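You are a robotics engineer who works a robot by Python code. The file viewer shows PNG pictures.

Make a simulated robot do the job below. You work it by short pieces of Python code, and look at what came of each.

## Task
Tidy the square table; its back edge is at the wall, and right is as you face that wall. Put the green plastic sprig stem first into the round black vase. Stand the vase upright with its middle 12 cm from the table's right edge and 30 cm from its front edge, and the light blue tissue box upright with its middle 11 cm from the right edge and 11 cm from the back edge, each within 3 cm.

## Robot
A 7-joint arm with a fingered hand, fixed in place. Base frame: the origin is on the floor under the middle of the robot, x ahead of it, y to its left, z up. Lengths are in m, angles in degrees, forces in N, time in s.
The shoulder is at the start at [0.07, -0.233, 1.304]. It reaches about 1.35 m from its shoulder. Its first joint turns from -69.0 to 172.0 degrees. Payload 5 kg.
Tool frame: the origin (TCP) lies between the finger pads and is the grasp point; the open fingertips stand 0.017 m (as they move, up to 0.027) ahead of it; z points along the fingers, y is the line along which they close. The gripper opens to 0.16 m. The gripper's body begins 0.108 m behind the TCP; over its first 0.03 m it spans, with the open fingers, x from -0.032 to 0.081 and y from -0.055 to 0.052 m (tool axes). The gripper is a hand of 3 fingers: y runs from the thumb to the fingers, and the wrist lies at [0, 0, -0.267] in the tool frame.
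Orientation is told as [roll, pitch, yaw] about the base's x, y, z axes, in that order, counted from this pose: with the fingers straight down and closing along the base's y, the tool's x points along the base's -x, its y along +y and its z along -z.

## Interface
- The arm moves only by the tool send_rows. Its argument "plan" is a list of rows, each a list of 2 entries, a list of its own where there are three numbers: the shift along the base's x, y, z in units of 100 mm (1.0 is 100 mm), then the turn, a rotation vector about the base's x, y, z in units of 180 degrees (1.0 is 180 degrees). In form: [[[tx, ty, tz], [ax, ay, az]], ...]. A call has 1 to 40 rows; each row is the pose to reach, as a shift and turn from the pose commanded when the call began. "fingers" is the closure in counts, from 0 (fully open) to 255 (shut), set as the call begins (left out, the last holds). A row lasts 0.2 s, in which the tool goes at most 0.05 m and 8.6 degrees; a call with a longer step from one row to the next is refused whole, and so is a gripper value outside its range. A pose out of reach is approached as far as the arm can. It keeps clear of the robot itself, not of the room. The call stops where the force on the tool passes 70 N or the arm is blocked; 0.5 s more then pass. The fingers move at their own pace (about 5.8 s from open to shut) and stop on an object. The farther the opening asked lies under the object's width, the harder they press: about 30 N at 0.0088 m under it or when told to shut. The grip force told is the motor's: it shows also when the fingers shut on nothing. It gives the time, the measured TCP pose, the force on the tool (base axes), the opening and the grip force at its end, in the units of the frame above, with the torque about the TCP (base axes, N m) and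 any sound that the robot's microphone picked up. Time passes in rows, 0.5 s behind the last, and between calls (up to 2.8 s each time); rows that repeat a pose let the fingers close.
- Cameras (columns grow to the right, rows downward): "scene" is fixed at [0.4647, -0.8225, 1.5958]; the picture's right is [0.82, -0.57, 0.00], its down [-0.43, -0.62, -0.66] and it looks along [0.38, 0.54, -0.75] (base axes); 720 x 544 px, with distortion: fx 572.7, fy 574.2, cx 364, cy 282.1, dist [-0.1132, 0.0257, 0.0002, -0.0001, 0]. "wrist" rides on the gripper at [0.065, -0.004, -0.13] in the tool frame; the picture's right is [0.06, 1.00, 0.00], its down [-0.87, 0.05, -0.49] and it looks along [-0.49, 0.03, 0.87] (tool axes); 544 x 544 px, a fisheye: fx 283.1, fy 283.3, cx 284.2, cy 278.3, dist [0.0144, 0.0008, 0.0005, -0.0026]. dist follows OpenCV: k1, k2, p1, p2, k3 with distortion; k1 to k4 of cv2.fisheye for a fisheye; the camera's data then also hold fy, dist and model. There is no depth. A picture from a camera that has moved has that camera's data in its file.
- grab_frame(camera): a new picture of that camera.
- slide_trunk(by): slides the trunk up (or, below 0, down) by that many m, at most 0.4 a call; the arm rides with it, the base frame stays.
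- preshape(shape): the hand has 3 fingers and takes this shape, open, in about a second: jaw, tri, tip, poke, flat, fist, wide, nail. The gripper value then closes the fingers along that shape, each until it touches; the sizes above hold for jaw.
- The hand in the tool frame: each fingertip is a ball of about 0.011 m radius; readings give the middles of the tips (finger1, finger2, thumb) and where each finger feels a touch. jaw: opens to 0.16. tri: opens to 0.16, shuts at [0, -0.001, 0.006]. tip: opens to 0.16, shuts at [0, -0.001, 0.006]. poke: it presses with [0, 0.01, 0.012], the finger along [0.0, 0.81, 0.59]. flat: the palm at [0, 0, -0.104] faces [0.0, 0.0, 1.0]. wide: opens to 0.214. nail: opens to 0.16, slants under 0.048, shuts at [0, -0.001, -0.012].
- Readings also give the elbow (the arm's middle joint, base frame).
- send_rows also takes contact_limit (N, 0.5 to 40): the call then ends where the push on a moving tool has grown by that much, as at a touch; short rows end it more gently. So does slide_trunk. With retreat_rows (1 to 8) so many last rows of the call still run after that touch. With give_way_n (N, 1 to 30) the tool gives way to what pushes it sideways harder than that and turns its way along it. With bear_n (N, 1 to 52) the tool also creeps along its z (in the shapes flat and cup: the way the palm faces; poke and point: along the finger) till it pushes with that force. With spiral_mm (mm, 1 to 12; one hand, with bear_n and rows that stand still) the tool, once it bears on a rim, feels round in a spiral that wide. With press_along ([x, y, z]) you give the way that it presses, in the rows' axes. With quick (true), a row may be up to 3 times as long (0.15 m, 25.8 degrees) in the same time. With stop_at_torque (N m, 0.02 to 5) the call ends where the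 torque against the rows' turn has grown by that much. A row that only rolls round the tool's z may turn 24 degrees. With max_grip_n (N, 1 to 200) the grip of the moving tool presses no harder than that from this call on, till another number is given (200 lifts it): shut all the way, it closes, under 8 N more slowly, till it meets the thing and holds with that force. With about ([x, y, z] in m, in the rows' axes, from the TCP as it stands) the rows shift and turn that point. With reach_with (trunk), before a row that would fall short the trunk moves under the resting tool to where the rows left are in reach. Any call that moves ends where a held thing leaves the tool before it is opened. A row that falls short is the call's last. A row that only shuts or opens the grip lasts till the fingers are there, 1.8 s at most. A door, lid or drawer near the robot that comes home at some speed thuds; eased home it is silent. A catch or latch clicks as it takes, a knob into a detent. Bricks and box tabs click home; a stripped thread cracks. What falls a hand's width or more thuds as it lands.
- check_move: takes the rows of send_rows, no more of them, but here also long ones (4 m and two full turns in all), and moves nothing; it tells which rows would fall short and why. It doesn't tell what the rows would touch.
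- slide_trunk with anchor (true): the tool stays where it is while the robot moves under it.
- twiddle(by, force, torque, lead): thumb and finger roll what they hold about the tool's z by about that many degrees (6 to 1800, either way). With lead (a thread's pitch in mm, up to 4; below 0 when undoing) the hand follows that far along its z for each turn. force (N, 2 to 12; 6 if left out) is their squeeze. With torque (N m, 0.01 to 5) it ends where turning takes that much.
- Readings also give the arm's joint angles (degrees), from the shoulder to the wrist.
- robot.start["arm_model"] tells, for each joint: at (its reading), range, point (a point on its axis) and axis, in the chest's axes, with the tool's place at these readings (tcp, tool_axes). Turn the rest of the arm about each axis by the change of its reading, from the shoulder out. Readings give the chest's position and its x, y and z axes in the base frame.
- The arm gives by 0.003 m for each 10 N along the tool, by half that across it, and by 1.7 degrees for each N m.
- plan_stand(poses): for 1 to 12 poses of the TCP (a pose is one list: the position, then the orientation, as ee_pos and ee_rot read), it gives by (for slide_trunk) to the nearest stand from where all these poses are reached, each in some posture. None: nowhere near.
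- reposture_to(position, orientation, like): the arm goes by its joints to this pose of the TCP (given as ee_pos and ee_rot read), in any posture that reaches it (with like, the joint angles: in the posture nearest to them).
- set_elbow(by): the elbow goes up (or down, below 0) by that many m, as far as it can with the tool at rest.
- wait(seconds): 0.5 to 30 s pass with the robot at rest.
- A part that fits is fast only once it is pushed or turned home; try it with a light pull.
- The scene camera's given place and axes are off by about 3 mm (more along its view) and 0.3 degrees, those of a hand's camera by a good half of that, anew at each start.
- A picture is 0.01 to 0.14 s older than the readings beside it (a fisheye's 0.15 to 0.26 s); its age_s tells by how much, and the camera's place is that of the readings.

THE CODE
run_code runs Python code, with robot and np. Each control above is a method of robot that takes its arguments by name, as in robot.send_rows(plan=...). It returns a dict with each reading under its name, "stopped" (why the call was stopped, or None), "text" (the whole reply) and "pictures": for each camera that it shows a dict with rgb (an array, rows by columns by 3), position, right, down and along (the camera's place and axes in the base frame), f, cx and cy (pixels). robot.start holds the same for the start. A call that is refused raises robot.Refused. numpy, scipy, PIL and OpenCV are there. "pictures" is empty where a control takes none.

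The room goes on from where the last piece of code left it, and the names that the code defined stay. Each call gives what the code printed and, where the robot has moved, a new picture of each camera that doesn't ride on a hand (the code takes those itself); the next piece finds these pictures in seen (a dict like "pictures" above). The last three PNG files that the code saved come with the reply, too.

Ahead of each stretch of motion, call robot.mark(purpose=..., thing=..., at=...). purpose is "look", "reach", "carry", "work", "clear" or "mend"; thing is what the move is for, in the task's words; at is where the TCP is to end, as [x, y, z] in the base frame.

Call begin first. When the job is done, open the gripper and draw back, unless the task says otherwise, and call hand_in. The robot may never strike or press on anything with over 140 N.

Request:
begin()

```text
The code runs in /workdir/runs/start0.
clock: 0.0
ee_pos: [0.6921, 0.0475, 1.0955]
ee_rot: [-0.1, 0.1, 0.0]
contact_force: [-1.3, -0.3, -1.0]
wrist_torque: [0.02, -0.01, 0.01]
gripper_width: 0.1598
grasp_force: 0.1
shape: jaw
fingertips: [[0.0153, 0.0908, 0.0067], [-0.015, 0.0895, 0.007], [-0.0004, -0.0927, 0.0051]]
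joint angles: [110.0, 17.5, -97.6, 104.9, -83.7, 17.9, 87.1]
elbow: [0.5863, -0.3669, 1.4874]
trunk travel left (down, up): [-0.694, 0.246]
chest position: [0.0057, -0.0032, 1.3041]
chest axes: [[1.0, 0.0002, -0.0048], [-0.0002, 1.0, 0.0023], [0.0048, -0.0023, 1.0]]
at 0 s; pictures: scene
```

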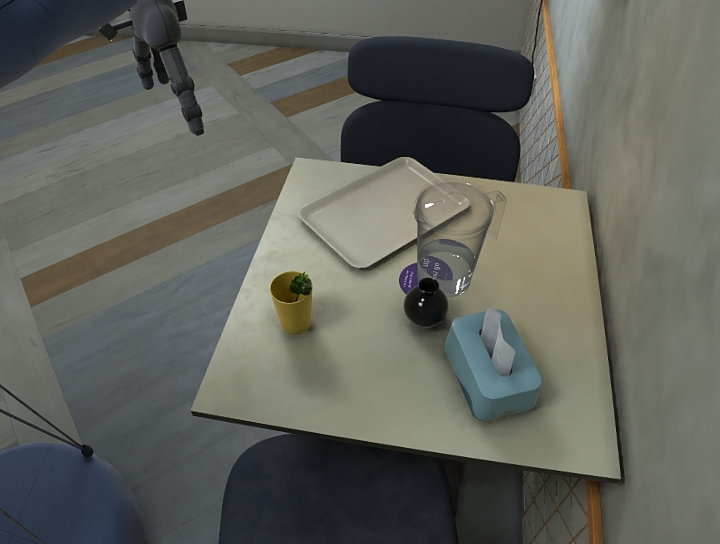

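```python
import numpy as np, cv2
from PIL import Image
print({k:(v if k not in('pictures',) else list(v)) for k,v in robot.start.items()})
s=robot.grab_frame(camera='scene'); w=robot.grab_frame(camera='wrist')
S=s['pictures']['scene']; W=w['pictures']['wrist']
print({k:v for k,v in S.items() if k!='rgb'}); print({k:v for k,v in W.items() if k!='rgb'})
Image.fromarray(S['rgb']).resize((1440,1088),Image.LANCZOS).save('s.png')
Image.fromarray(W['rgb']).resize((1088,1088),Image.LANCZOS).save('w.png')
```

```text
{'stopped': None, 'text': 'clock: 0.0\nee_pos: [0.6921, 0.0475, 1.0955]\nee_rot: [-0.1, 0.1, 0.0]\ncontact_force: [-1.3, -0.3, -1.0]\nwrist_torque: [0.02, -0.01, 0.01]\ngripper_width: 0.1598\ngrasp_force: 0.1\nshape: jaw\nfingertips: [[0.0153, 0.0908, 0.0067], [-0.015, 0.0895, 0.007], [-0.0004, -0.0927, 0.0051]]\njoint angles: [110.0, 17.5, -97.6, 104.9, -83.7, 17.9, 87.1]\nelbow: [0.5863, -0.3669, 1.4874]\ntrunk travel left (down, up): [-0.694, 0.246]\nchest position: [0.0057, -0.0032, 1.3041]\nchest axes: [[1.0, 0.0002, -0.0048], [-0.0002, 1.0, 0.0023], [0.0048, -0.0023, 1.0]]', 'clock': 0.0, 'ee_pos': [0.6921, 0.0475, 1.0955], 'ee_rot': [-0.1, 0.1, 0.0], 'contact_force': [-1.3, -0.3, -1.0], 'wrist_torque': [0.02, -0.01, 0.01], 'gripper_width': 0.1598, 'grasp_force': 0.1, 'shape': 'jaw', 'fingertips': [[0.0153, 0.0908, 0.0067], [-0.015, 0.0895, 0.007], [-0.0004, -0.0927, 0.0051]], 'joint angles': [110.0, 17.5, -97.6, 104.9, -83.7, 17.9, 87.1], 'elbow': [0.5863, -0.3669, 1.4874], 'trunk travel left (down, up)': [-0.694, 0.246], 'chest position': [0.0057, -0.0032, 1.3041], 'chest axes': [[1.0, 0.0002, -0.0048], [-0.0002, 1.0, 0.0023], [0.0048, -0.0023, 1.0]], 'pictures': ['scene', 'wrist'], 'arm_model': {'at': [110.05, 17.54, -97.59, 104.88, -83.74, 17.85, 87.06],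 'range': [[-66.0, 170.0], [-23.0, 147.0], [-147.0, 147.0], [2.0, 144.0], [-84.0, 84.0], [-115.0, 115.0], [-172.0, 172.0]], 'point': [[0.0637, -0.1423, 0.0012], [0.0637, -0.2303, 0.0014], [0.2143, -0.2809, 0.0573], [0.5781, -0.3634, 0.1869], [0.6501, 0.055, 0.1535], [0.6797, 0.0531, 0.0641], [0.6802, 0.0529, 0.0091]], 'axis': [[0.0, -1.0, 0.0023], [0.3473, -0.0021, -0.9377], [0.8942, -0.3006, 0.3319], [-0.3069, 0.1281, 0.9431], [0.9479, -0.0478, 0.315], [0.0515, 0.9987, -0.0034], [0.0087, -0.0038, -1.0]], 'slides': [False, False, False, False, False, False, False], 'tcp': [0.682, 0.0521, -0.2026], 'tool_axes': [[-1.0, 0.0001, -0.0087], [0.0001, 1.0, -0.0038], [0.0087, -0.0038, -1.0]]}}
{'position': array([ 0.4647, -0.8225,  1.5958]), 'right': array([ 0.8206, -0.5715,  0.    ]), 'down': array([-0.43  , -0.6175, -0.6586]), 'along': array([ 0.3764,  0.5405, -0.7525]), 'f': 572.7, 'cx': 364.0, 'cy': 282.1, 'fy': 574.2, 'dist': array([-1.132e-01,  2.570e-02,  2.000e-04, -1.000e-04,  0.000e+00]), 'model': 'radial', 'age_s': 0.073}
{'position': array([0.6293, 0.0427, 1.2244]), 'right': array([-6.290e-02,  9.981e-01,  7.000e-04]), 'down': array([0.8702, 0.0545, 0.4896]), 'along': array([ 0.4886,  0.0314, -0.872 ]), 'f': 283.1, 'cx': 284.2, 'cy': 278.3, 'fy': 283.3, 'dist': array([ 0.0144,  0.0008,  0.0005, -0.0026]), 'model': 'fisheye', 'age_s': 0.204}
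at 0 s; pictures: s.png, w.png
```

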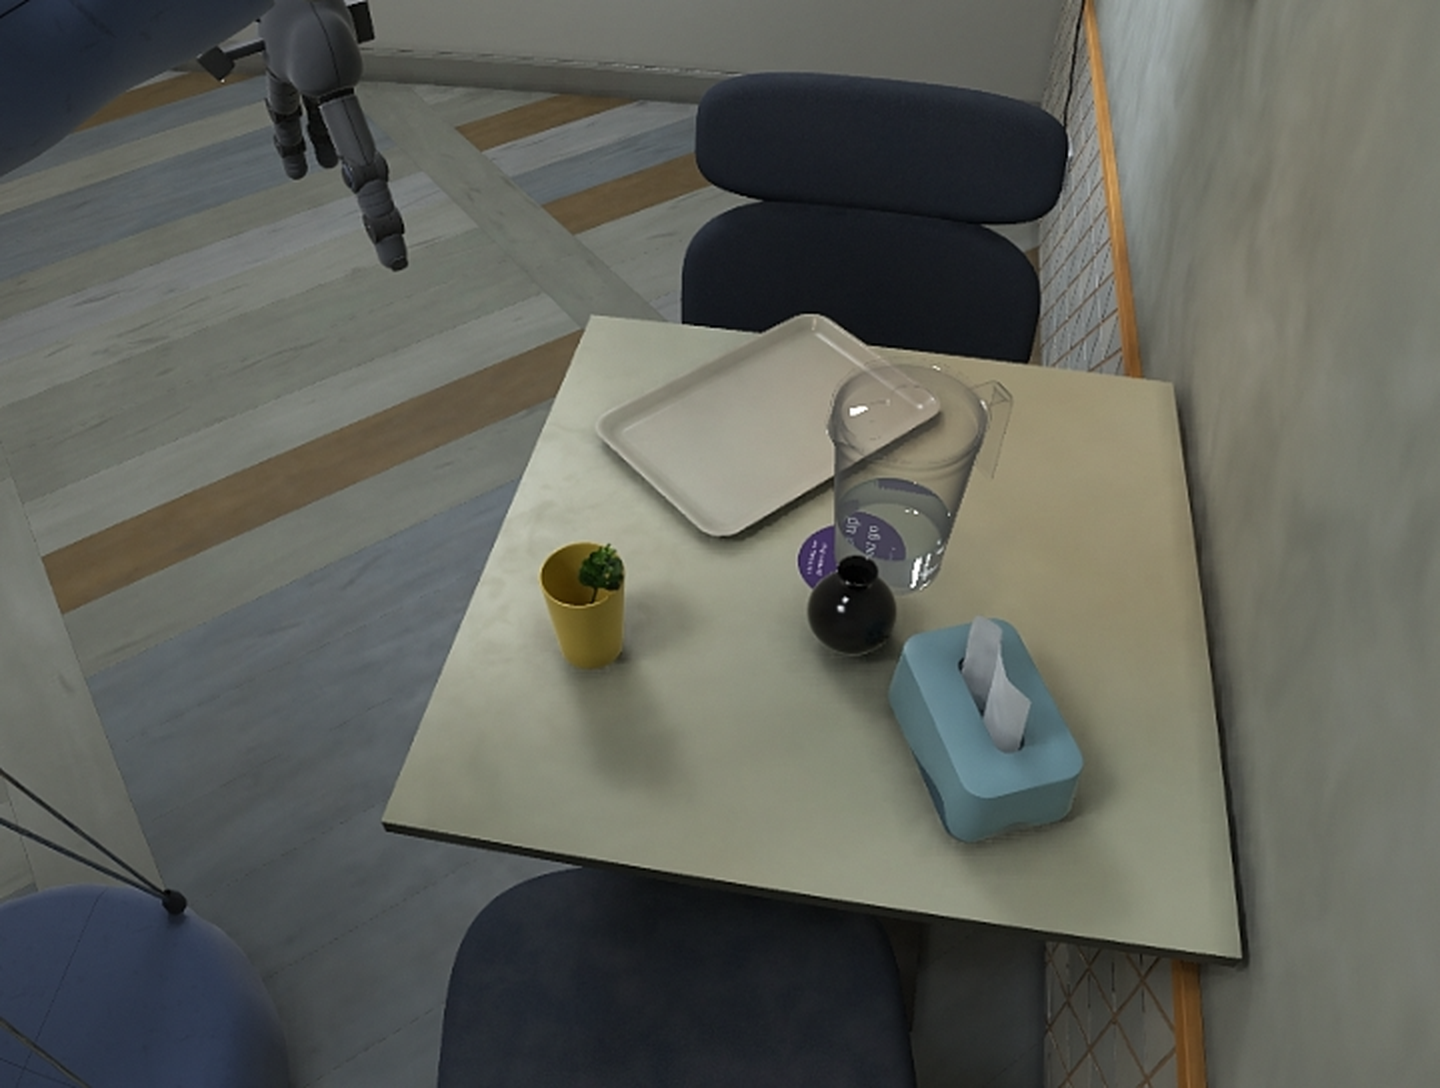

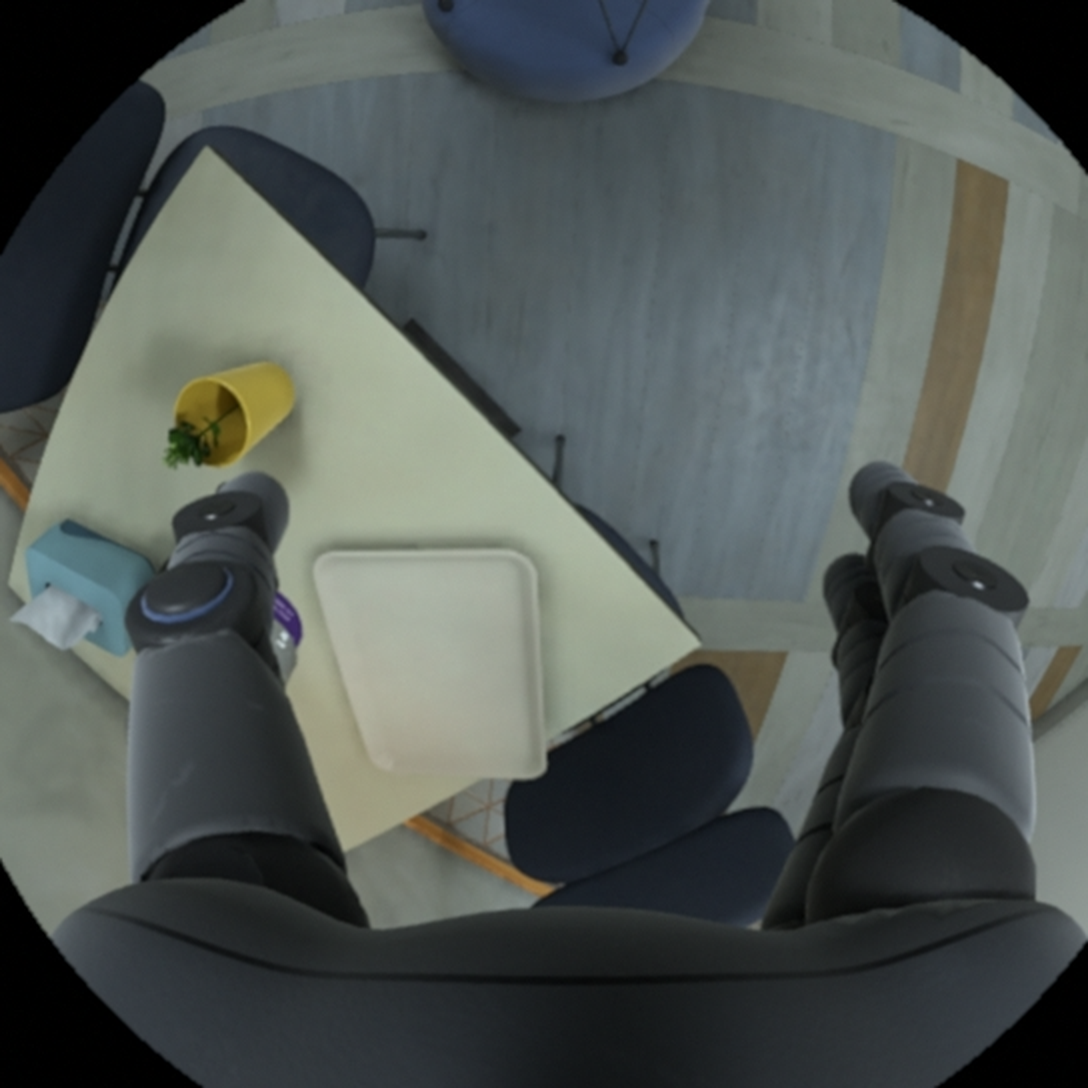

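```python
from scipy.spatial.transform import Rotation as Rot
np.set_printoptions(precision=4,suppress=True)
def KD(c): return np.array([[c['f'],0,c['cx']],[0,c['fy'],c['cy']],[0,0,1.]]),np.array(c['dist'],float)
def RC(c): return np.array([c['right'],c['down'],c['along']],float)
def ray(c,uv):
    K,D=KD(c); p=np.array(uv,float).reshape(-1,1,2)
    n=(cv2.fisheye.undistortPoints(p,K,D) if c['model']=='fisheye' else cv2.undistortPointsIter(p,K,D,None,None,(3,50,1e-9))).reshape(-1,2)
    d=np.c_[n,np.ones(len(n))]@RC(c); d/=np.linalg.norm(d,axis=1)[:,None]
    return d[0] if np.ndim(uv)==1 else d
def proj(c,P):
    K,D=KD(c); Q=(np.array(P,float).reshape(-1,3)-c['position'])@RC(c).T
    if c['model']=='fisheye': uv=cv2.fisheye.projectPoints(Q.reshape(-1,1,3),np.zeros(3),np.zeros(3),K,D)[0]
    else: uv=cv2.projectPoints(Q,np.zeros(3),np.zeros(3),K,D)[0]
    uv=uv.reshape(-1,2); return uv[0] if np.ndim(P)==1 else uv
def onz(c,uv,z):
    d=ray(c,uv); return c['position']+d*((z-c['position'][2])/d[...,2])[...,None]
def tri(*obs):
    A=np.zeros((3,3));b=np.zeros(3)
    for c,uv in obs:
        d=ray(c,uv);M=np.eye(3)-np.outer(d,d);A+=M;b+=M@c['position']
    P=np.linalg.solve(A,b)
    return P,[round(float(np.linalg.norm(np.cross(P-c['position'],ray(c,uv)))),4) for c,uv in obs]
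def crop(c,box,name,k=8,pts=None,grid=10,gamma=1):
    x0,y0,x1,y1=box
    a=c['rgb'][y0:y1,x0:x1]
    if gamma!=1: a=(255*(a/255.)**gamma).astype(np.uint8)
    im=cv2.resize(a,None,fx=k,fy=k,interpolation=cv2.INTER_CUBIC).copy()
    for x in range(-(-x0//grid)*grid,x1,grid):
        X=int((x-x0+.5)*k); cv2.line(im,(X,0),(X,8),(255,0,0),1); cv2.putText(im,str(x),(X-12,20),0,.4,(255,0,0),1)
    for y in range(-(-y0//grid)*grid,y1,grid):
        Y=int((y-y0+.5)*k); cv2.line(im,(0,Y),(8,Y),(255,0,0),1); cv2.putText(im,str(y),(10,Y+4),0,.4,(255,0,0),1)
    if pts is not None:
        for u,v in np.array(pts).reshape(-1,2): cv2.circle(im,(int((u-x0+.5)*k),int((v-y0+.5)*k)),1,(255,0,255),-1)
    Image.fromarray(im).save(name)
for n,a,b in [('FR',(191,410.5),(103,73)),('FL',(295,157.3),(350.5,322)),('BR',(621,479),(4,292))]:
    print(n,tri((S,a),(W,b)))
crop(S,(255,255,335,345),'a.png',10)
crop(W,(70,170,160,250),'b.png',10)
crop(S,(390,260,560,430),'c.png',6)
```

```text
FR (array([ 0.4956, -0.2842,  0.7495]), [0.0059, 0.0059])
FL (array([0.9793, 0.204 , 0.7614]), [0.005, 0.005])
BR (array([ 0.9899, -0.7748,  0.7486]), [0.0046, 0.0046])
at 0 s; pictures: a.png, b.png, c.png
```

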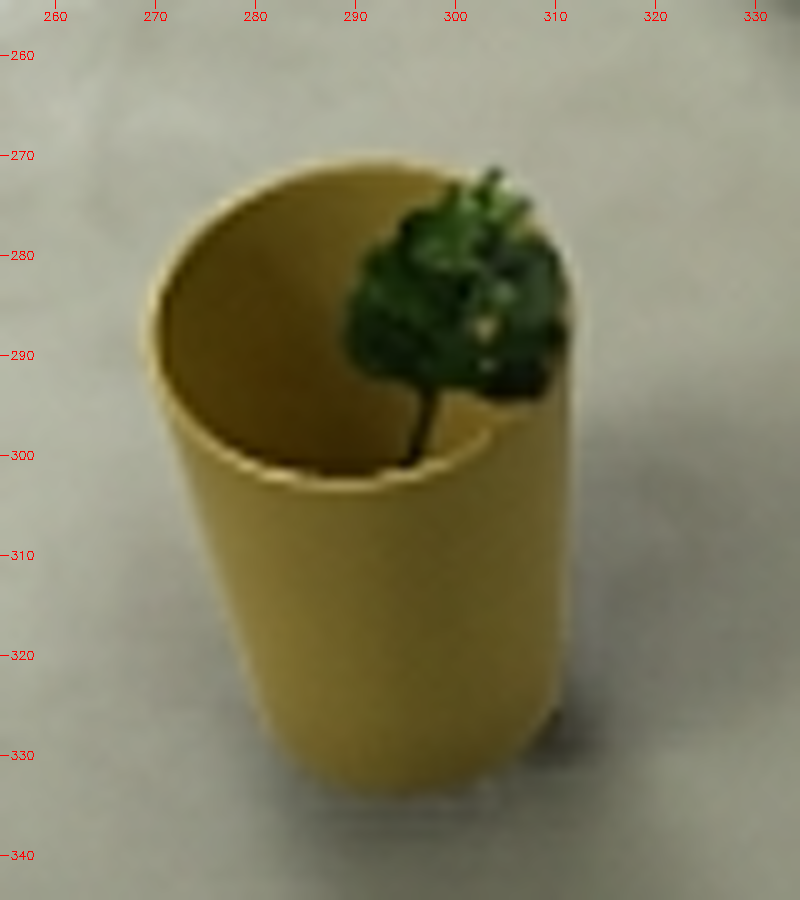

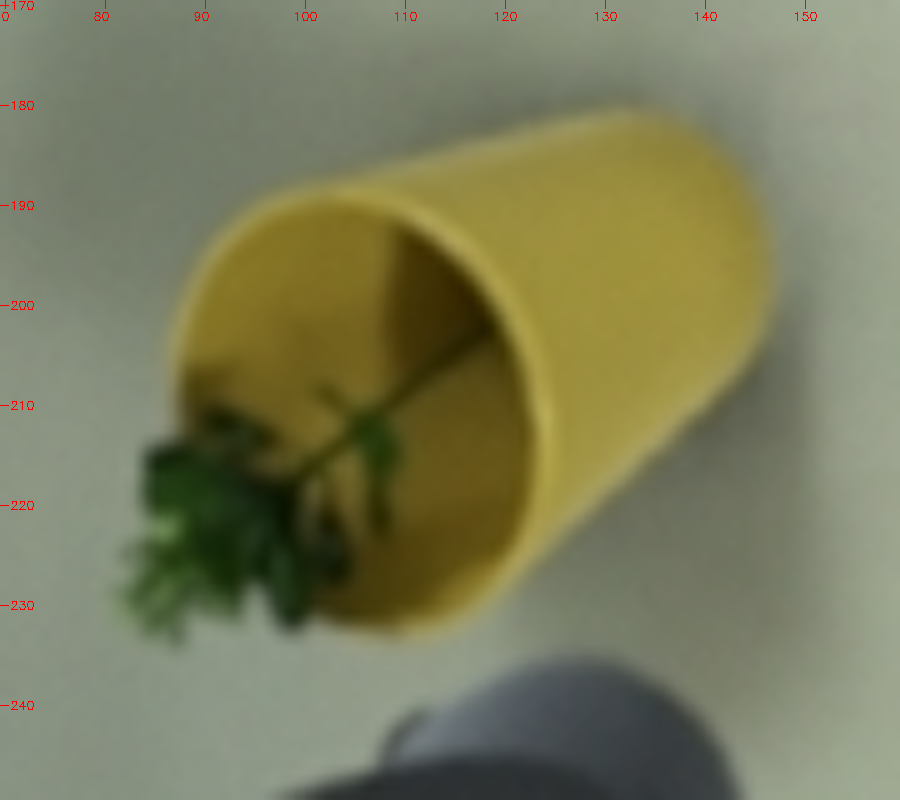

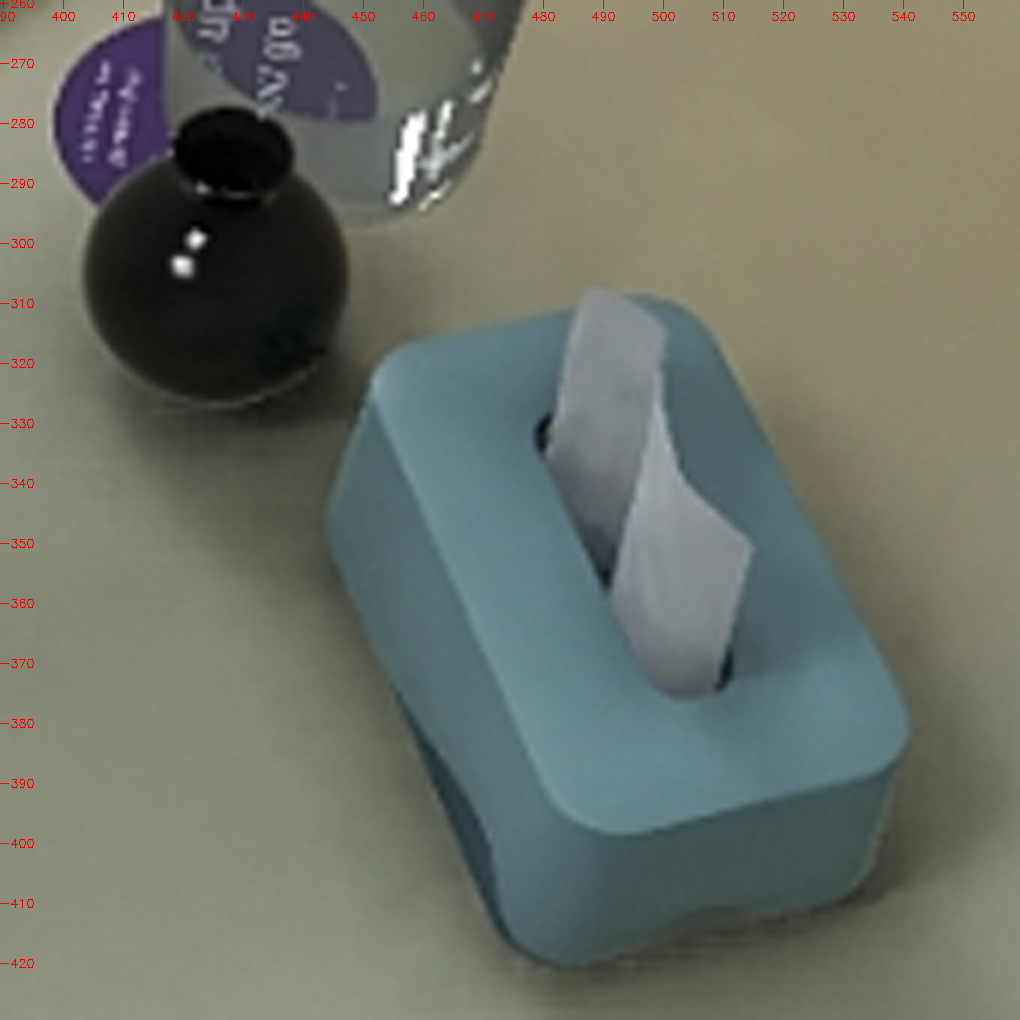

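```python
def avg(cam,n=6):
    fr=[robot.grab_frame(camera=cam)['pictures'][cam] for i in range(n)]
    c=dict(fr[-1]); c['rgb']=np.mean([f['rgb'] for f in fr],0).round().astype(np.uint8); return c
S0=avg('scene'); W0=avg('wrist')
from scipy.ndimage import map_coordinates, gaussian_filter
def edge_pts(c,uv,nrm,r=4):
    g=gaussian_filter(c['rgb'].astype(float),(0.6,0.6,0)); out=[];st=[]
    t=np.arange(-r,r+.01,.1)
    for p,n in zip(uv,nrm):
        q=p+t[:,None]*n
        v=np.stack([map_coordinates(g[...,k],[q[:,1],q[:,0]],order=3 if False else 1,mode='nearest') for k in range(3)],1)
        v=gaussian_filter(v,(5,0))
        d=np.linalg.norm(np.gradient(v,axis=0),axis=1); i=d.argmax(); out.append(q[i]); st.append(d[i]*10)
    return np.array(out),np.array(st)
C0={n:onz(S0,uv,.75) for n,uv in dict(FR=(191,410.5),FL=(295,157.3),BL=(586,190.5),BR=(621,479)).items()}
print(C0)
ks=list(C0)
for i in range(4):
    a,b=C0[ks[i]],C0[ks[(i+1)%4]];print(ks[i],np.linalg.norm(b-a),np.degrees(np.arctan2(*(b-a)[[1,0]])))
pts=np.concatenate([np.linspace(C0[ks[i]],C0[ks[(i+1)%4]],60) for i in range(4)])
crop(S0,(170,130,650,500),'a.png',3,proj(S0,pts),grid=50)
crop(W0,(0,50,380,450),'b.png',3,proj(W0,pts),grid=50)
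```

```text
{'FR': array([ 0.4899, -0.2828,  0.75  ]), 'FL': array([0.9805, 0.2133, 0.75  ]), 'BL': array([ 1.4753, -0.2786,  0.75  ]), 'BR': array([ 0.9837, -0.7754,  0.75  ])}
FR 0.6977446153272111 45.32302610746518
FL 0.6977415393139944 -44.8286123297602
BL 0.6989547071847796 -134.6980725989234
BR 0.6974884091077834 135.07193187790617
at 0 s; pictures: a.png, b.png
```

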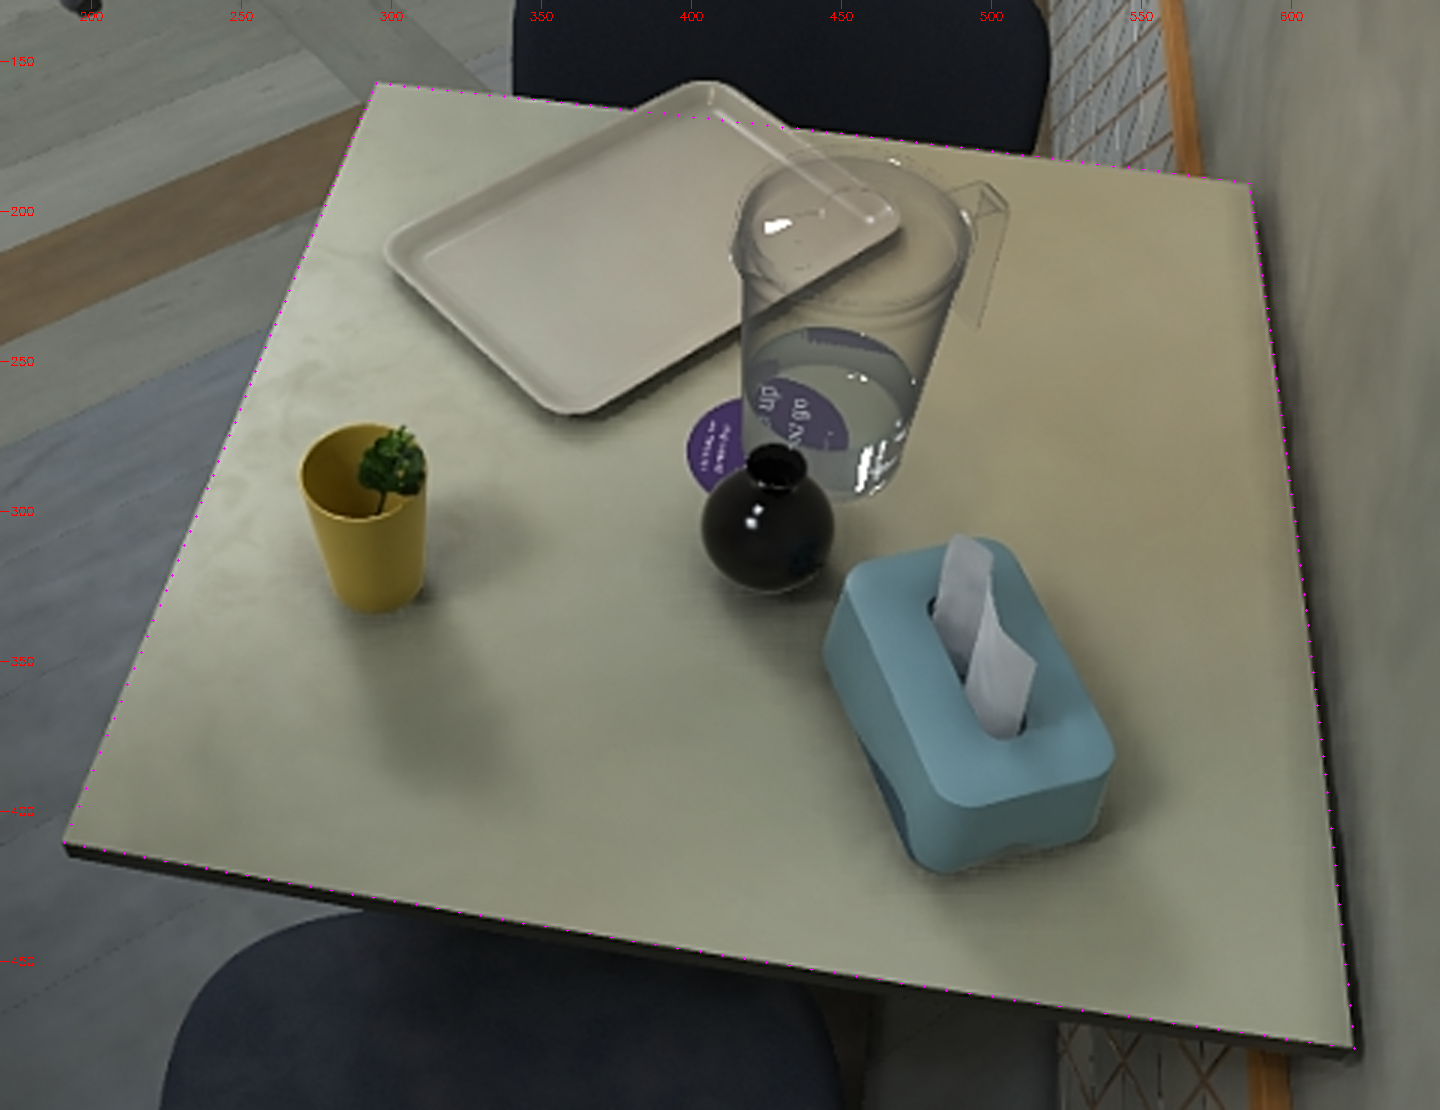

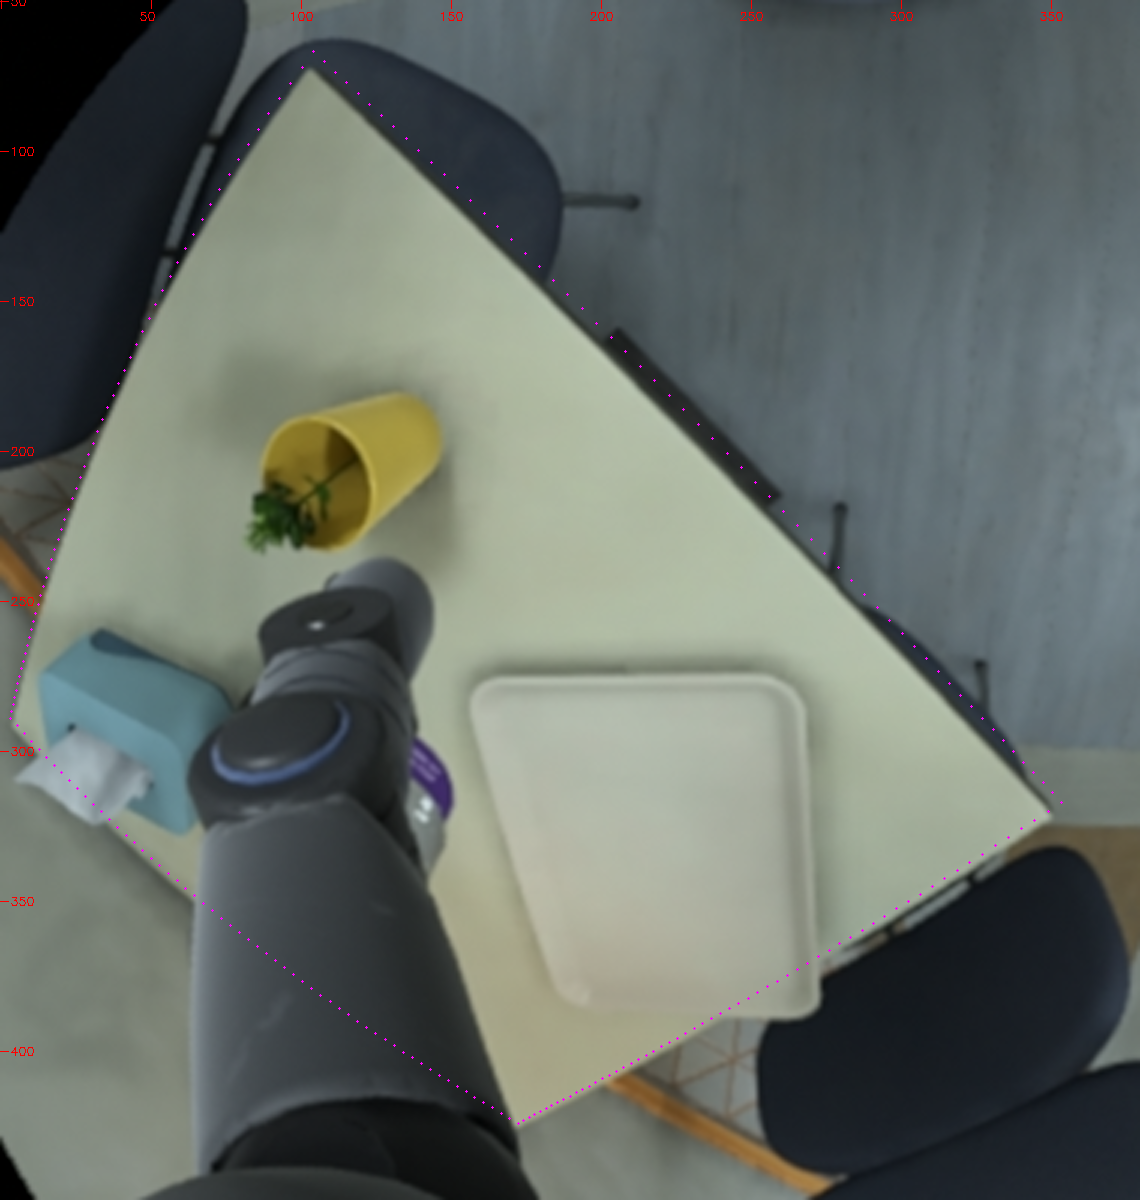

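```python
from scipy.optimize import least_squares
def adj(c,p):
    # p: shift (camera axes) and small turn (camera axes)
    R=RC(c); d=dict(c); d['position']=c['position']+p[:3]@R
    R2=Rot.from_rotvec(p[3:6]).as_matrix().T@R
    d['right'],d['down'],d['along']=R2; return d
def corners(t):
    x,y,z,a,L=t; e1=np.array([np.cos(a),np.sin(a),0]); e2=np.array([np.sin(a),-np.cos(a),0]); o=np.array([x,y,z])
    return [o,o+L*e1,o+L*e1+L*e2,o+L*e2]
def table_obs(c,cs,ranges,r=4,cproj=None):
    out=[]; cp=cproj or c
    for e,t0,t1 in ranges:
        a,b=cs[e],cs[(e+1)%4]; ts=np.linspace(t0,t1,max(3,int((t1-t0)*25)))
        P=a+ts[:,None]*(b-a); uv=proj(cp,P); d=proj(cp,P+.001*(b-a))-uv; d/=np.linalg.norm(d,axis=1)[:,None]
        q,st=edge_pts(c,uv,np.c_[-d[:,1],d[:,0]],r); out.append((e,q))
    return out
cs=[C0[k] for k in ks]
oS=table_obs(S0,cs,[(0,.03,.97),(1,.03,.25),(1,.65,.9),(3,.03,.97)],r=2)
Cw=[onz(W0,uv,.75) for uv in [(103,73),(350.5,322),(172.5,425),(4,292)]]; print(Cw)
oW=table_obs(W0,Cw,[(0,.03,.97),(1,.03,.22),(1,.55,.95),(3,.3,.97)],r=3)
def line_res(c,obs,cs):
    r=[]
    for e,q in obs:
        n=np.cross(cs[e]-c['position'],cs[(e+1)%4]-c['position']); n/=np.linalg.norm(n)
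        r.append(ray(c,q)@n*c['f'])
    return np.concatenate(r)
sS=np.array([.003,.003,.005]+[np.radians(.3)]*3); sW=sS*.6
def f(x):
    cs=corners(x[:5]); return np.r_[line_res(adj(S0,x[5:11]),oS,cs)/.7,line_res(adj(W0,x[11:17]),oW,cs)/.7,x[5:11]/sS,x[11:17]/sW]
r=least_squares(f,np.r_[.49,-.283,.75,np.radians(45.2),.7,np.zeros(12)],loss='soft_l1',x_scale=.003)
x=r.x;print(x[:5],np.degrees(x[3]),x[5:8],np.degrees(x[8:11]),x[11:14],np.degrees(x[14:17]));print(np.sqrt(np.diag(np.linalg.inv(r.jac.T@r.jac))))
print((r.fun*.7).round(1))
crop(S0,(90,0,230,150),'a.png',7,gamma=.6,pts=proj(S0,np.array(robot.start['ee_pos'])+np.array(robot.start['fingertips'])*[-1,1,-1]))
```

```text
[array([ 0.5016, -0.2847,  0.75  ]), array([0.9943, 0.2098, 0.75  ]), array([ 1.4831, -0.2797,  0.75  ]), array([ 0.9947, -0.7763,  0.75  ])]
[ 0.4971 -0.2852  0.7507  0.7861  0.6995] 45.0417925874523 [ 0.0021 -0.0004  0.0018] [ 0.0626  0.3525 -0.0843] [ 0.0002 -0.0005 -0.0011] [ 0.0394 -0.0162  0.0777]
[0.0026 0.0025 0.0043 0.0031 0.0044 0.0034 0.0028 0.0049 0.0024 0.0029
 0.0028 0.0018 0.0019 0.0029 0.0027 0.0027 0.0029]
[ 0.  -0.   0.  -0.  -0.1 -0.1 -0.   0.  -0.  -0.1  0.1 -0.2  0.1  0.1
  0.1 -0.   0.1 -0.1  0.1 -0.1  0.1 -0.1 -0.1  0.1  0.1 -0.  -0.1  0.2
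  0.1 -0.  -0.1 -0.1 -0.1 -0.1 -0.1 -0.   0.1 -0.  -0.   0.1  0.1 -0.
  0.1 -0.  -0.1  0.  -0.1 -0.  -0.  -0.1  0.1  0.  -0.1  0.1  0.1  0.
  0.   0.1 -0.1  0.1  0.2 -0.   0.1 -0.   0.1 -0.1 -0.2 -0.1 -0.1  0.1
  0.   0.1  0.3 -0.  -0.2 -0.2 -0.1 -0.1 -0.1  0.1 -0.2  0.2  0.2 -0.2
  0.1 -0.2 -0.  -0.  -0.3  0.   0.1  0.2  0.1 -0.1  0.2  0.1  0.   0.
  0.1 -0.4 -0.1 -0.3  0.1  0.2 -0.2  0.   0.1  0.2  0.2  0.5 -0.1  0.3
  0.1  0.8 -0.2  0.1 -0.2 -0.3  0.2 -0.1  0.3]
at 0 s; pictures: a.png
```

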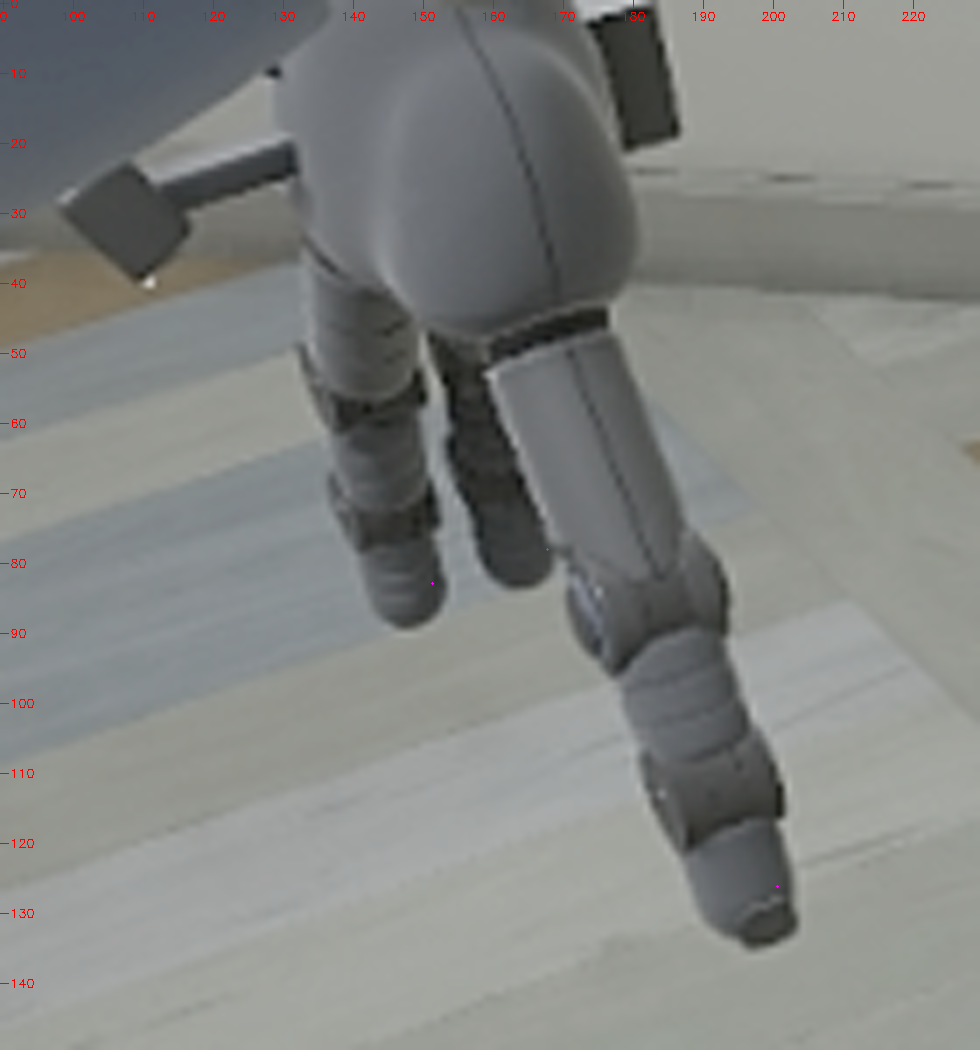

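```python
TP=x[:5].copy(); pS=x[5:11].copy(); pW=x[11:17].copy()
Sa=adj(S0,pS); Wa=adj(W0,pW); ZT=TP[2]
CS=corners(TP); O=CS[0]; eV=(CS[1]-O)/TP[4]; eU=(CS[3]-O)/TP[4]
def uvT(P): return np.array([(P-O)@eU,(P-O)@eV]).T
def fromT(u,v,z=None):
    P=O+u*eU+v*eV
    if z is not None: P[2]=z
    return P
print(proj(Sa,np.array(robot.start['ee_pos'])+np.array(robot.start['fingertips'])*[-1,1,-1]))
print(proj(Wa,np.array(robot.start['ee_pos'])+np.array(robot.start['fingertips'])*[-1,1,-1]))
th=np.linspace(0,2*np.pi,60)
def circ(c,r): return np.c_[c[0]+r*np.cos(th),c[1]+r*np.sin(th),np.full(len(th),c[2])]
def fitcirc(obs,x0):
    def f(p): return np.concatenate([np.linalg.norm(onz(c,np.array(q,float),p[2])[:,:2]-p[:2],axis=1)-p[3] for c,q in obs])
    r=least_squares(f,x0);print('res',r.fun.round(4));return r.x
rim=fitcirc([(Sa,[(269.3,287),(272,295.5),(279,301),(288,302.8),(297,301.5),(303,298),(291,270.3),(280,273),(273,279),(311.8,285)]),(Wa,[(102,188.5),(113,192),(121,201),(124,213),(122,226),(116,231.5),(109,233),(87,206),(91,194.5)])],[.7,-.25,.85,.035]);print('rim',rim,uvT(rim[:3]))
print('sprig tip',tri((Sa,(303,275.5)),(Wa,(85.5,228.5))),'crown',tri((Sa,(300.5,285)),(Wa,(94,222))))
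# vase
d=ray(Sa,(425.5,305)); ang=np.arccos(ray(Sa,(403.5,305))@ray(Sa,(447.5,305)))/2
for h in(.033,.037,.041):
    c=onz(Sa,(425.5,305),ZT+h); R=np.linalg.norm(c-Sa['position'])*np.sin(ang)
    zs=np.arange(.8,.9,.001); e=[np.linalg.norm(onz(Sa,(428.3,284.5),z)[:2]-c[:2]) for z in zs]; z=zs[np.argmin(e)]
    print('vase',c,uvT(c),R,z,min(e),np.linalg.norm(onz(Sa,(418.3,284.5),z)-onz(Sa,(438.3,284.5),z)))
crop(Sa,(395,265,460,335),'a.png',14,gamma=.5)
crop(Sa,(435,300,550,430),'b.png',8)
crop(Wa,(0,245,90,340),'c.png',10)
```

```text
[[146.3695  82.7355]
 [162.8405  77.8689]
 [195.5804 126.2595]]
[[444.0553 244.7494]
 [427.9407 289.3491]
 [124.8095 252.9228]]
res [ 0.0002  0.0003  0.0009  0.0007  0.0003 -0.0013  0.0001  0.0003 -0.0006
 -0.0001 -0.0003 -0.0006 -0.0002 -0.0007  0.0011  0.0004 -0.0003 -0.0001
 -0.0001]
rim [ 0.7363 -0.2263  0.8513  0.0364] [0.1277 0.2107]
sprig tip (array([ 0.7524, -0.245 ,  0.8848]), [0.0003, 0.0003]) crown (array([ 0.7483, -0.2428,  0.8628]), [0.0012, 0.0012])
vase [ 0.9396 -0.3518  0.7837] [0.3602 0.2656] 0.03998182408191476 0.8410000000000001 0.00038870968993774685 0.035096802648441464
vase [ 0.9373 -0.3541  0.7877] [0.3602 0.2623] 0.039784616641493145 0.8440000000000001 0.0002488918900952491 0.03495710474064594
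vase [ 0.935  -0.3565  0.7917] [0.3602 0.259 ] 0.039587409201071525 0.8480000000000001 1.8835033544605622e-05 0.03477084086358543
at 0 s; pictures: a.png, b.png, c.png
```

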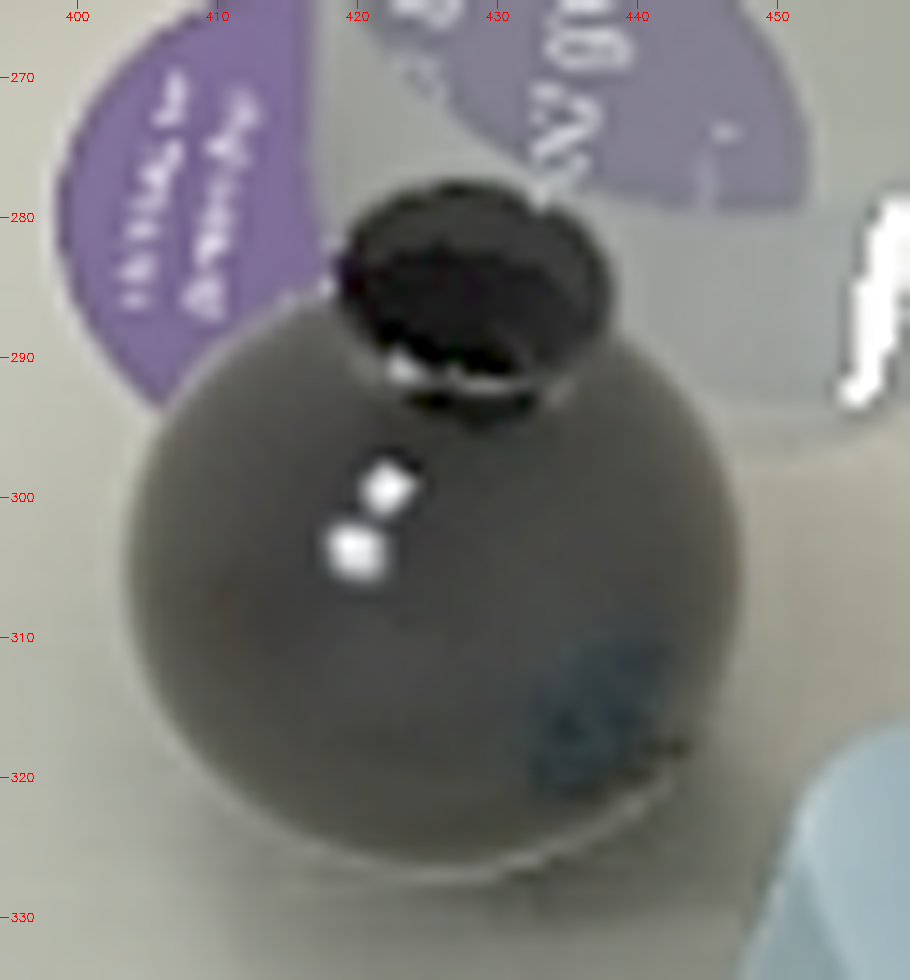

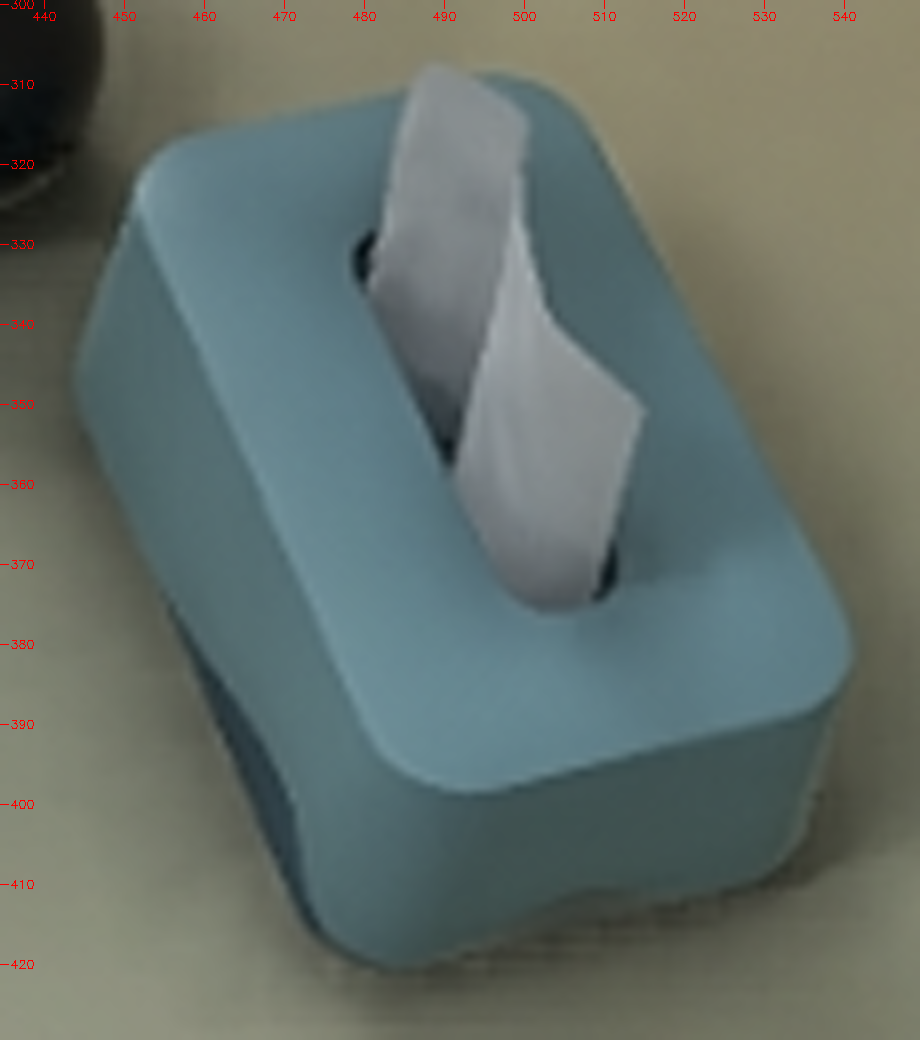

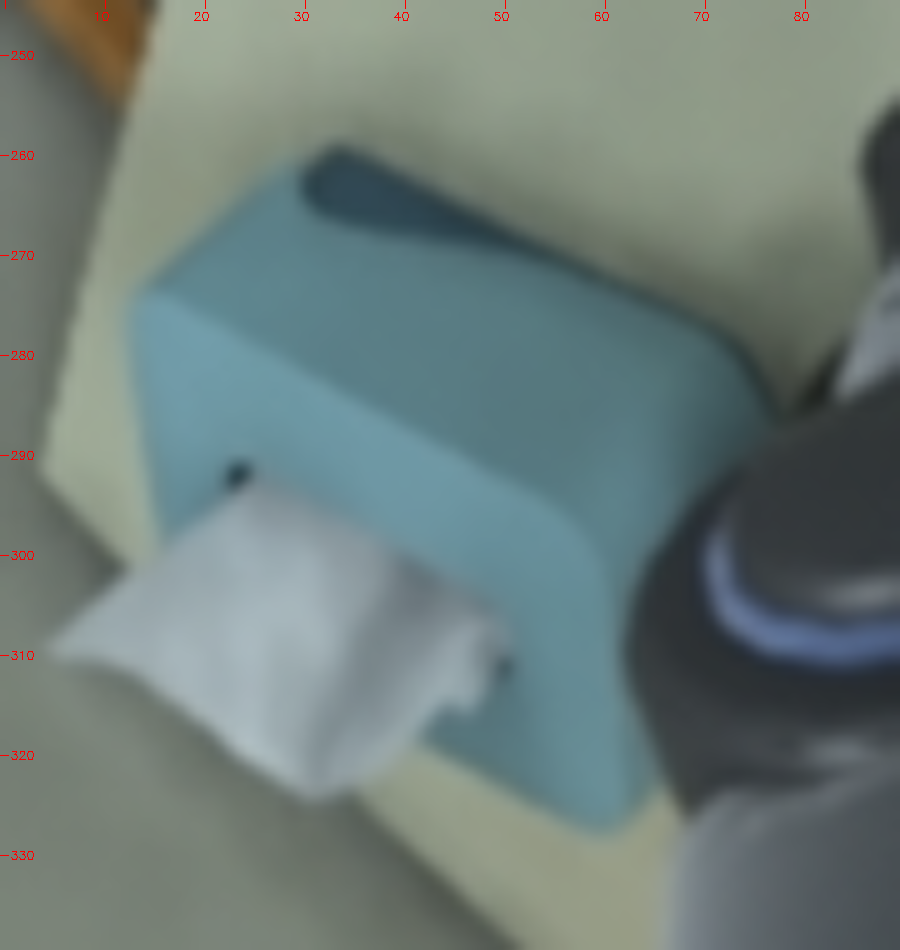

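```python
def rrect_sd(P,c,a,L,Wd,r):
    d=P[:,:2]-c; q=np.abs(np.c_[d@[np.cos(a),np.sin(a)],d@[-np.sin(a),np.cos(a)]])-[L/2-r,Wd/2-r]
    return np.linalg.norm(np.maximum(q,0),axis=1)+np.minimum(q.max(1),0)-r
def rrect(c,a,L,Wd,r,z):
    o=[]
    for k,(sx,sy) in enumerate([(1,1),(-1,1),(-1,-1),(1,-1)]):
        for t in np.linspace(0,np.pi/2,6)+k*np.pi/2: o.append([sx*(L/2-r)+r*np.cos(t),sy*(Wd/2-r)+r*np.sin(t)])
    o=np.array(o+[o[0]]); o=np.concatenate([np.linspace(o[i],o[i+1],int(np.linalg.norm(o[i+1]-o[i])/.004)+2) for i in range(len(o)-1)])
    return np.c_[c+o@np.array([[np.cos(a),np.sin(a)],[-np.sin(a),np.cos(a)]]),np.full(len(o),z)]
topS=np.array([(452,326),(463,349),(472,371),(481,391),(486,396.5),(493,398.5),(510,394.5),(533,389),(539,385.5),(541,380),(538,372),(524,344),(509,316),(504,311),(497,308.7),(480,311.8),(459,316.5),(454,319)])
botS=np.array([(444,349),(450,364),(455,375),(466,400),(473,415),(478,419),(485,420.5),(492,418.5),(529,410),(534,405.5)])
topW=np.array([(15,273.5),(30,282),(50,293),(57,297),(12.5,279),(15.5,298),(43,319),(57,327.5),(60,328.3)])
botW=np.array([(36,259.5),(50,267),(70,277)])
def f(p):
    return np.concatenate([rrect_sd(onz(c,q,z),p[:2],p[2],p[3]+dd,p[4]+dd,p[5]) for c,q,z,dd in[(Sa,topS,p[6],0),(Sa,botS,ZT,p[7]),(Wa,topW,p[6],0),(Wa,botW,ZT,p[7])]])
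r=least_squares(f,[.93,-.53,1.2,.17,.1,.02,.82,0],loss='soft_l1',f_scale=.001);BX=r.x;print(BX,np.degrees(BX[2]),uvT(np.r_[BX[:2],ZT]),r.fun.round(4))
print('tissue tip',tri((Sa,(515,350.5)),(Wa,(4.5,309.5))),tri((Sa,(500,316)),(Wa,(31,324.5))))
# pitcher
pb=onz(Sa,(443.5,275),ZT);print('pitcher base',pb,uvT(pb),np.linalg.norm(onz(Sa,(417,275),ZT)-onz(Sa,(470,275),ZT)),onz(Sa,(448,296.5),ZT))
for z in(.93,.95,.97): print(z,onz(Sa,(454,208),z),np.linalg.norm(onz(Sa,(415,208),z)-onz(Sa,(494,208),z)))
# top-down rectification
def topview(c,z,name):
    us=np.arange(-.1,.8,.001);vs=np.arange(.8,-.25,-.001);U,V=np.meshgrid(us,vs)
    P=O+U[...,None]*eU+V[...,None]*eV;P[...,2]=z
    uv=proj(c,P.reshape(-1,3)).reshape(*U.shape,2).astype(np.float32)
    im=cv2.remap(c['rgb'],uv[...,0],uv[...,1],cv2.INTER_CUBIC)
    for u,v in[(.3,.12),(.59,.11)]: cv2.circle(im,(int((u+.1)*1000),int((.8-v)*1000)),30,(255,0,0),1)
    Image.fromarray(im).save(name)
topview(Sa,ZT,'a.png')
crop(Sa,(435,300,550,430),'b.png',8,proj(Sa,np.r_[rrect(BX[:2],*BX[2:6],BX[6]),rrect(BX[:2],BX[2],BX[3]+BX[7],BX[4]+BX[7],BX[5],ZT)]))
print(fromT(.3,.12),fromT(.59,.11))
```

```text
[ 0.9494 -0.5154  1.2104  0.1629  0.1025  0.0185  0.8243  0.0036] 69.35364811492477 [0.4828 0.1567] [ 0.0004 -0.0011 -0.0001 -0.0004  0.0005  0.0008  0.0005  0.0008 -0.0002
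 -0.0003 -0.0002  0.0007  0.0001 -0.0007  0.      0.0004 -0.0002  0.
  0.003   0.0026  0.0019  0.0008 -0.0004 -0.0022 -0.0025 -0.0031 -0.0001
  0.0036  0.0005 -0.0004 -0.0012 -0.0001  0.0003  0.     -0.0027  0.0007
 -0.      0.0004 -0.0008 -0.0014]
tissue tip (array([ 0.9305, -0.5601,  0.894 ]), [0.0, 0.0]) (array([ 0.9687, -0.493 ,  0.8809]), [0.0018, 0.0018])
pitcher base [ 1.0367 -0.2937  0.7507] [0.3878 0.3753] 0.105994398064647 [ 1.0078 -0.3412  0.7507]
0.93 [ 1.0335 -0.2959  0.93  ] 0.1396568780649369
0.95 [ 1.0164 -0.3117  0.95  ] 0.13545477981230458
0.97 [ 0.9994 -0.3276  0.97  ] 0.13125268155967226
[ 0.7941 -0.4123  0.7507] [ 0.9923 -0.6243  0.7507]
at 0 s; pictures: a.png, b.png
```

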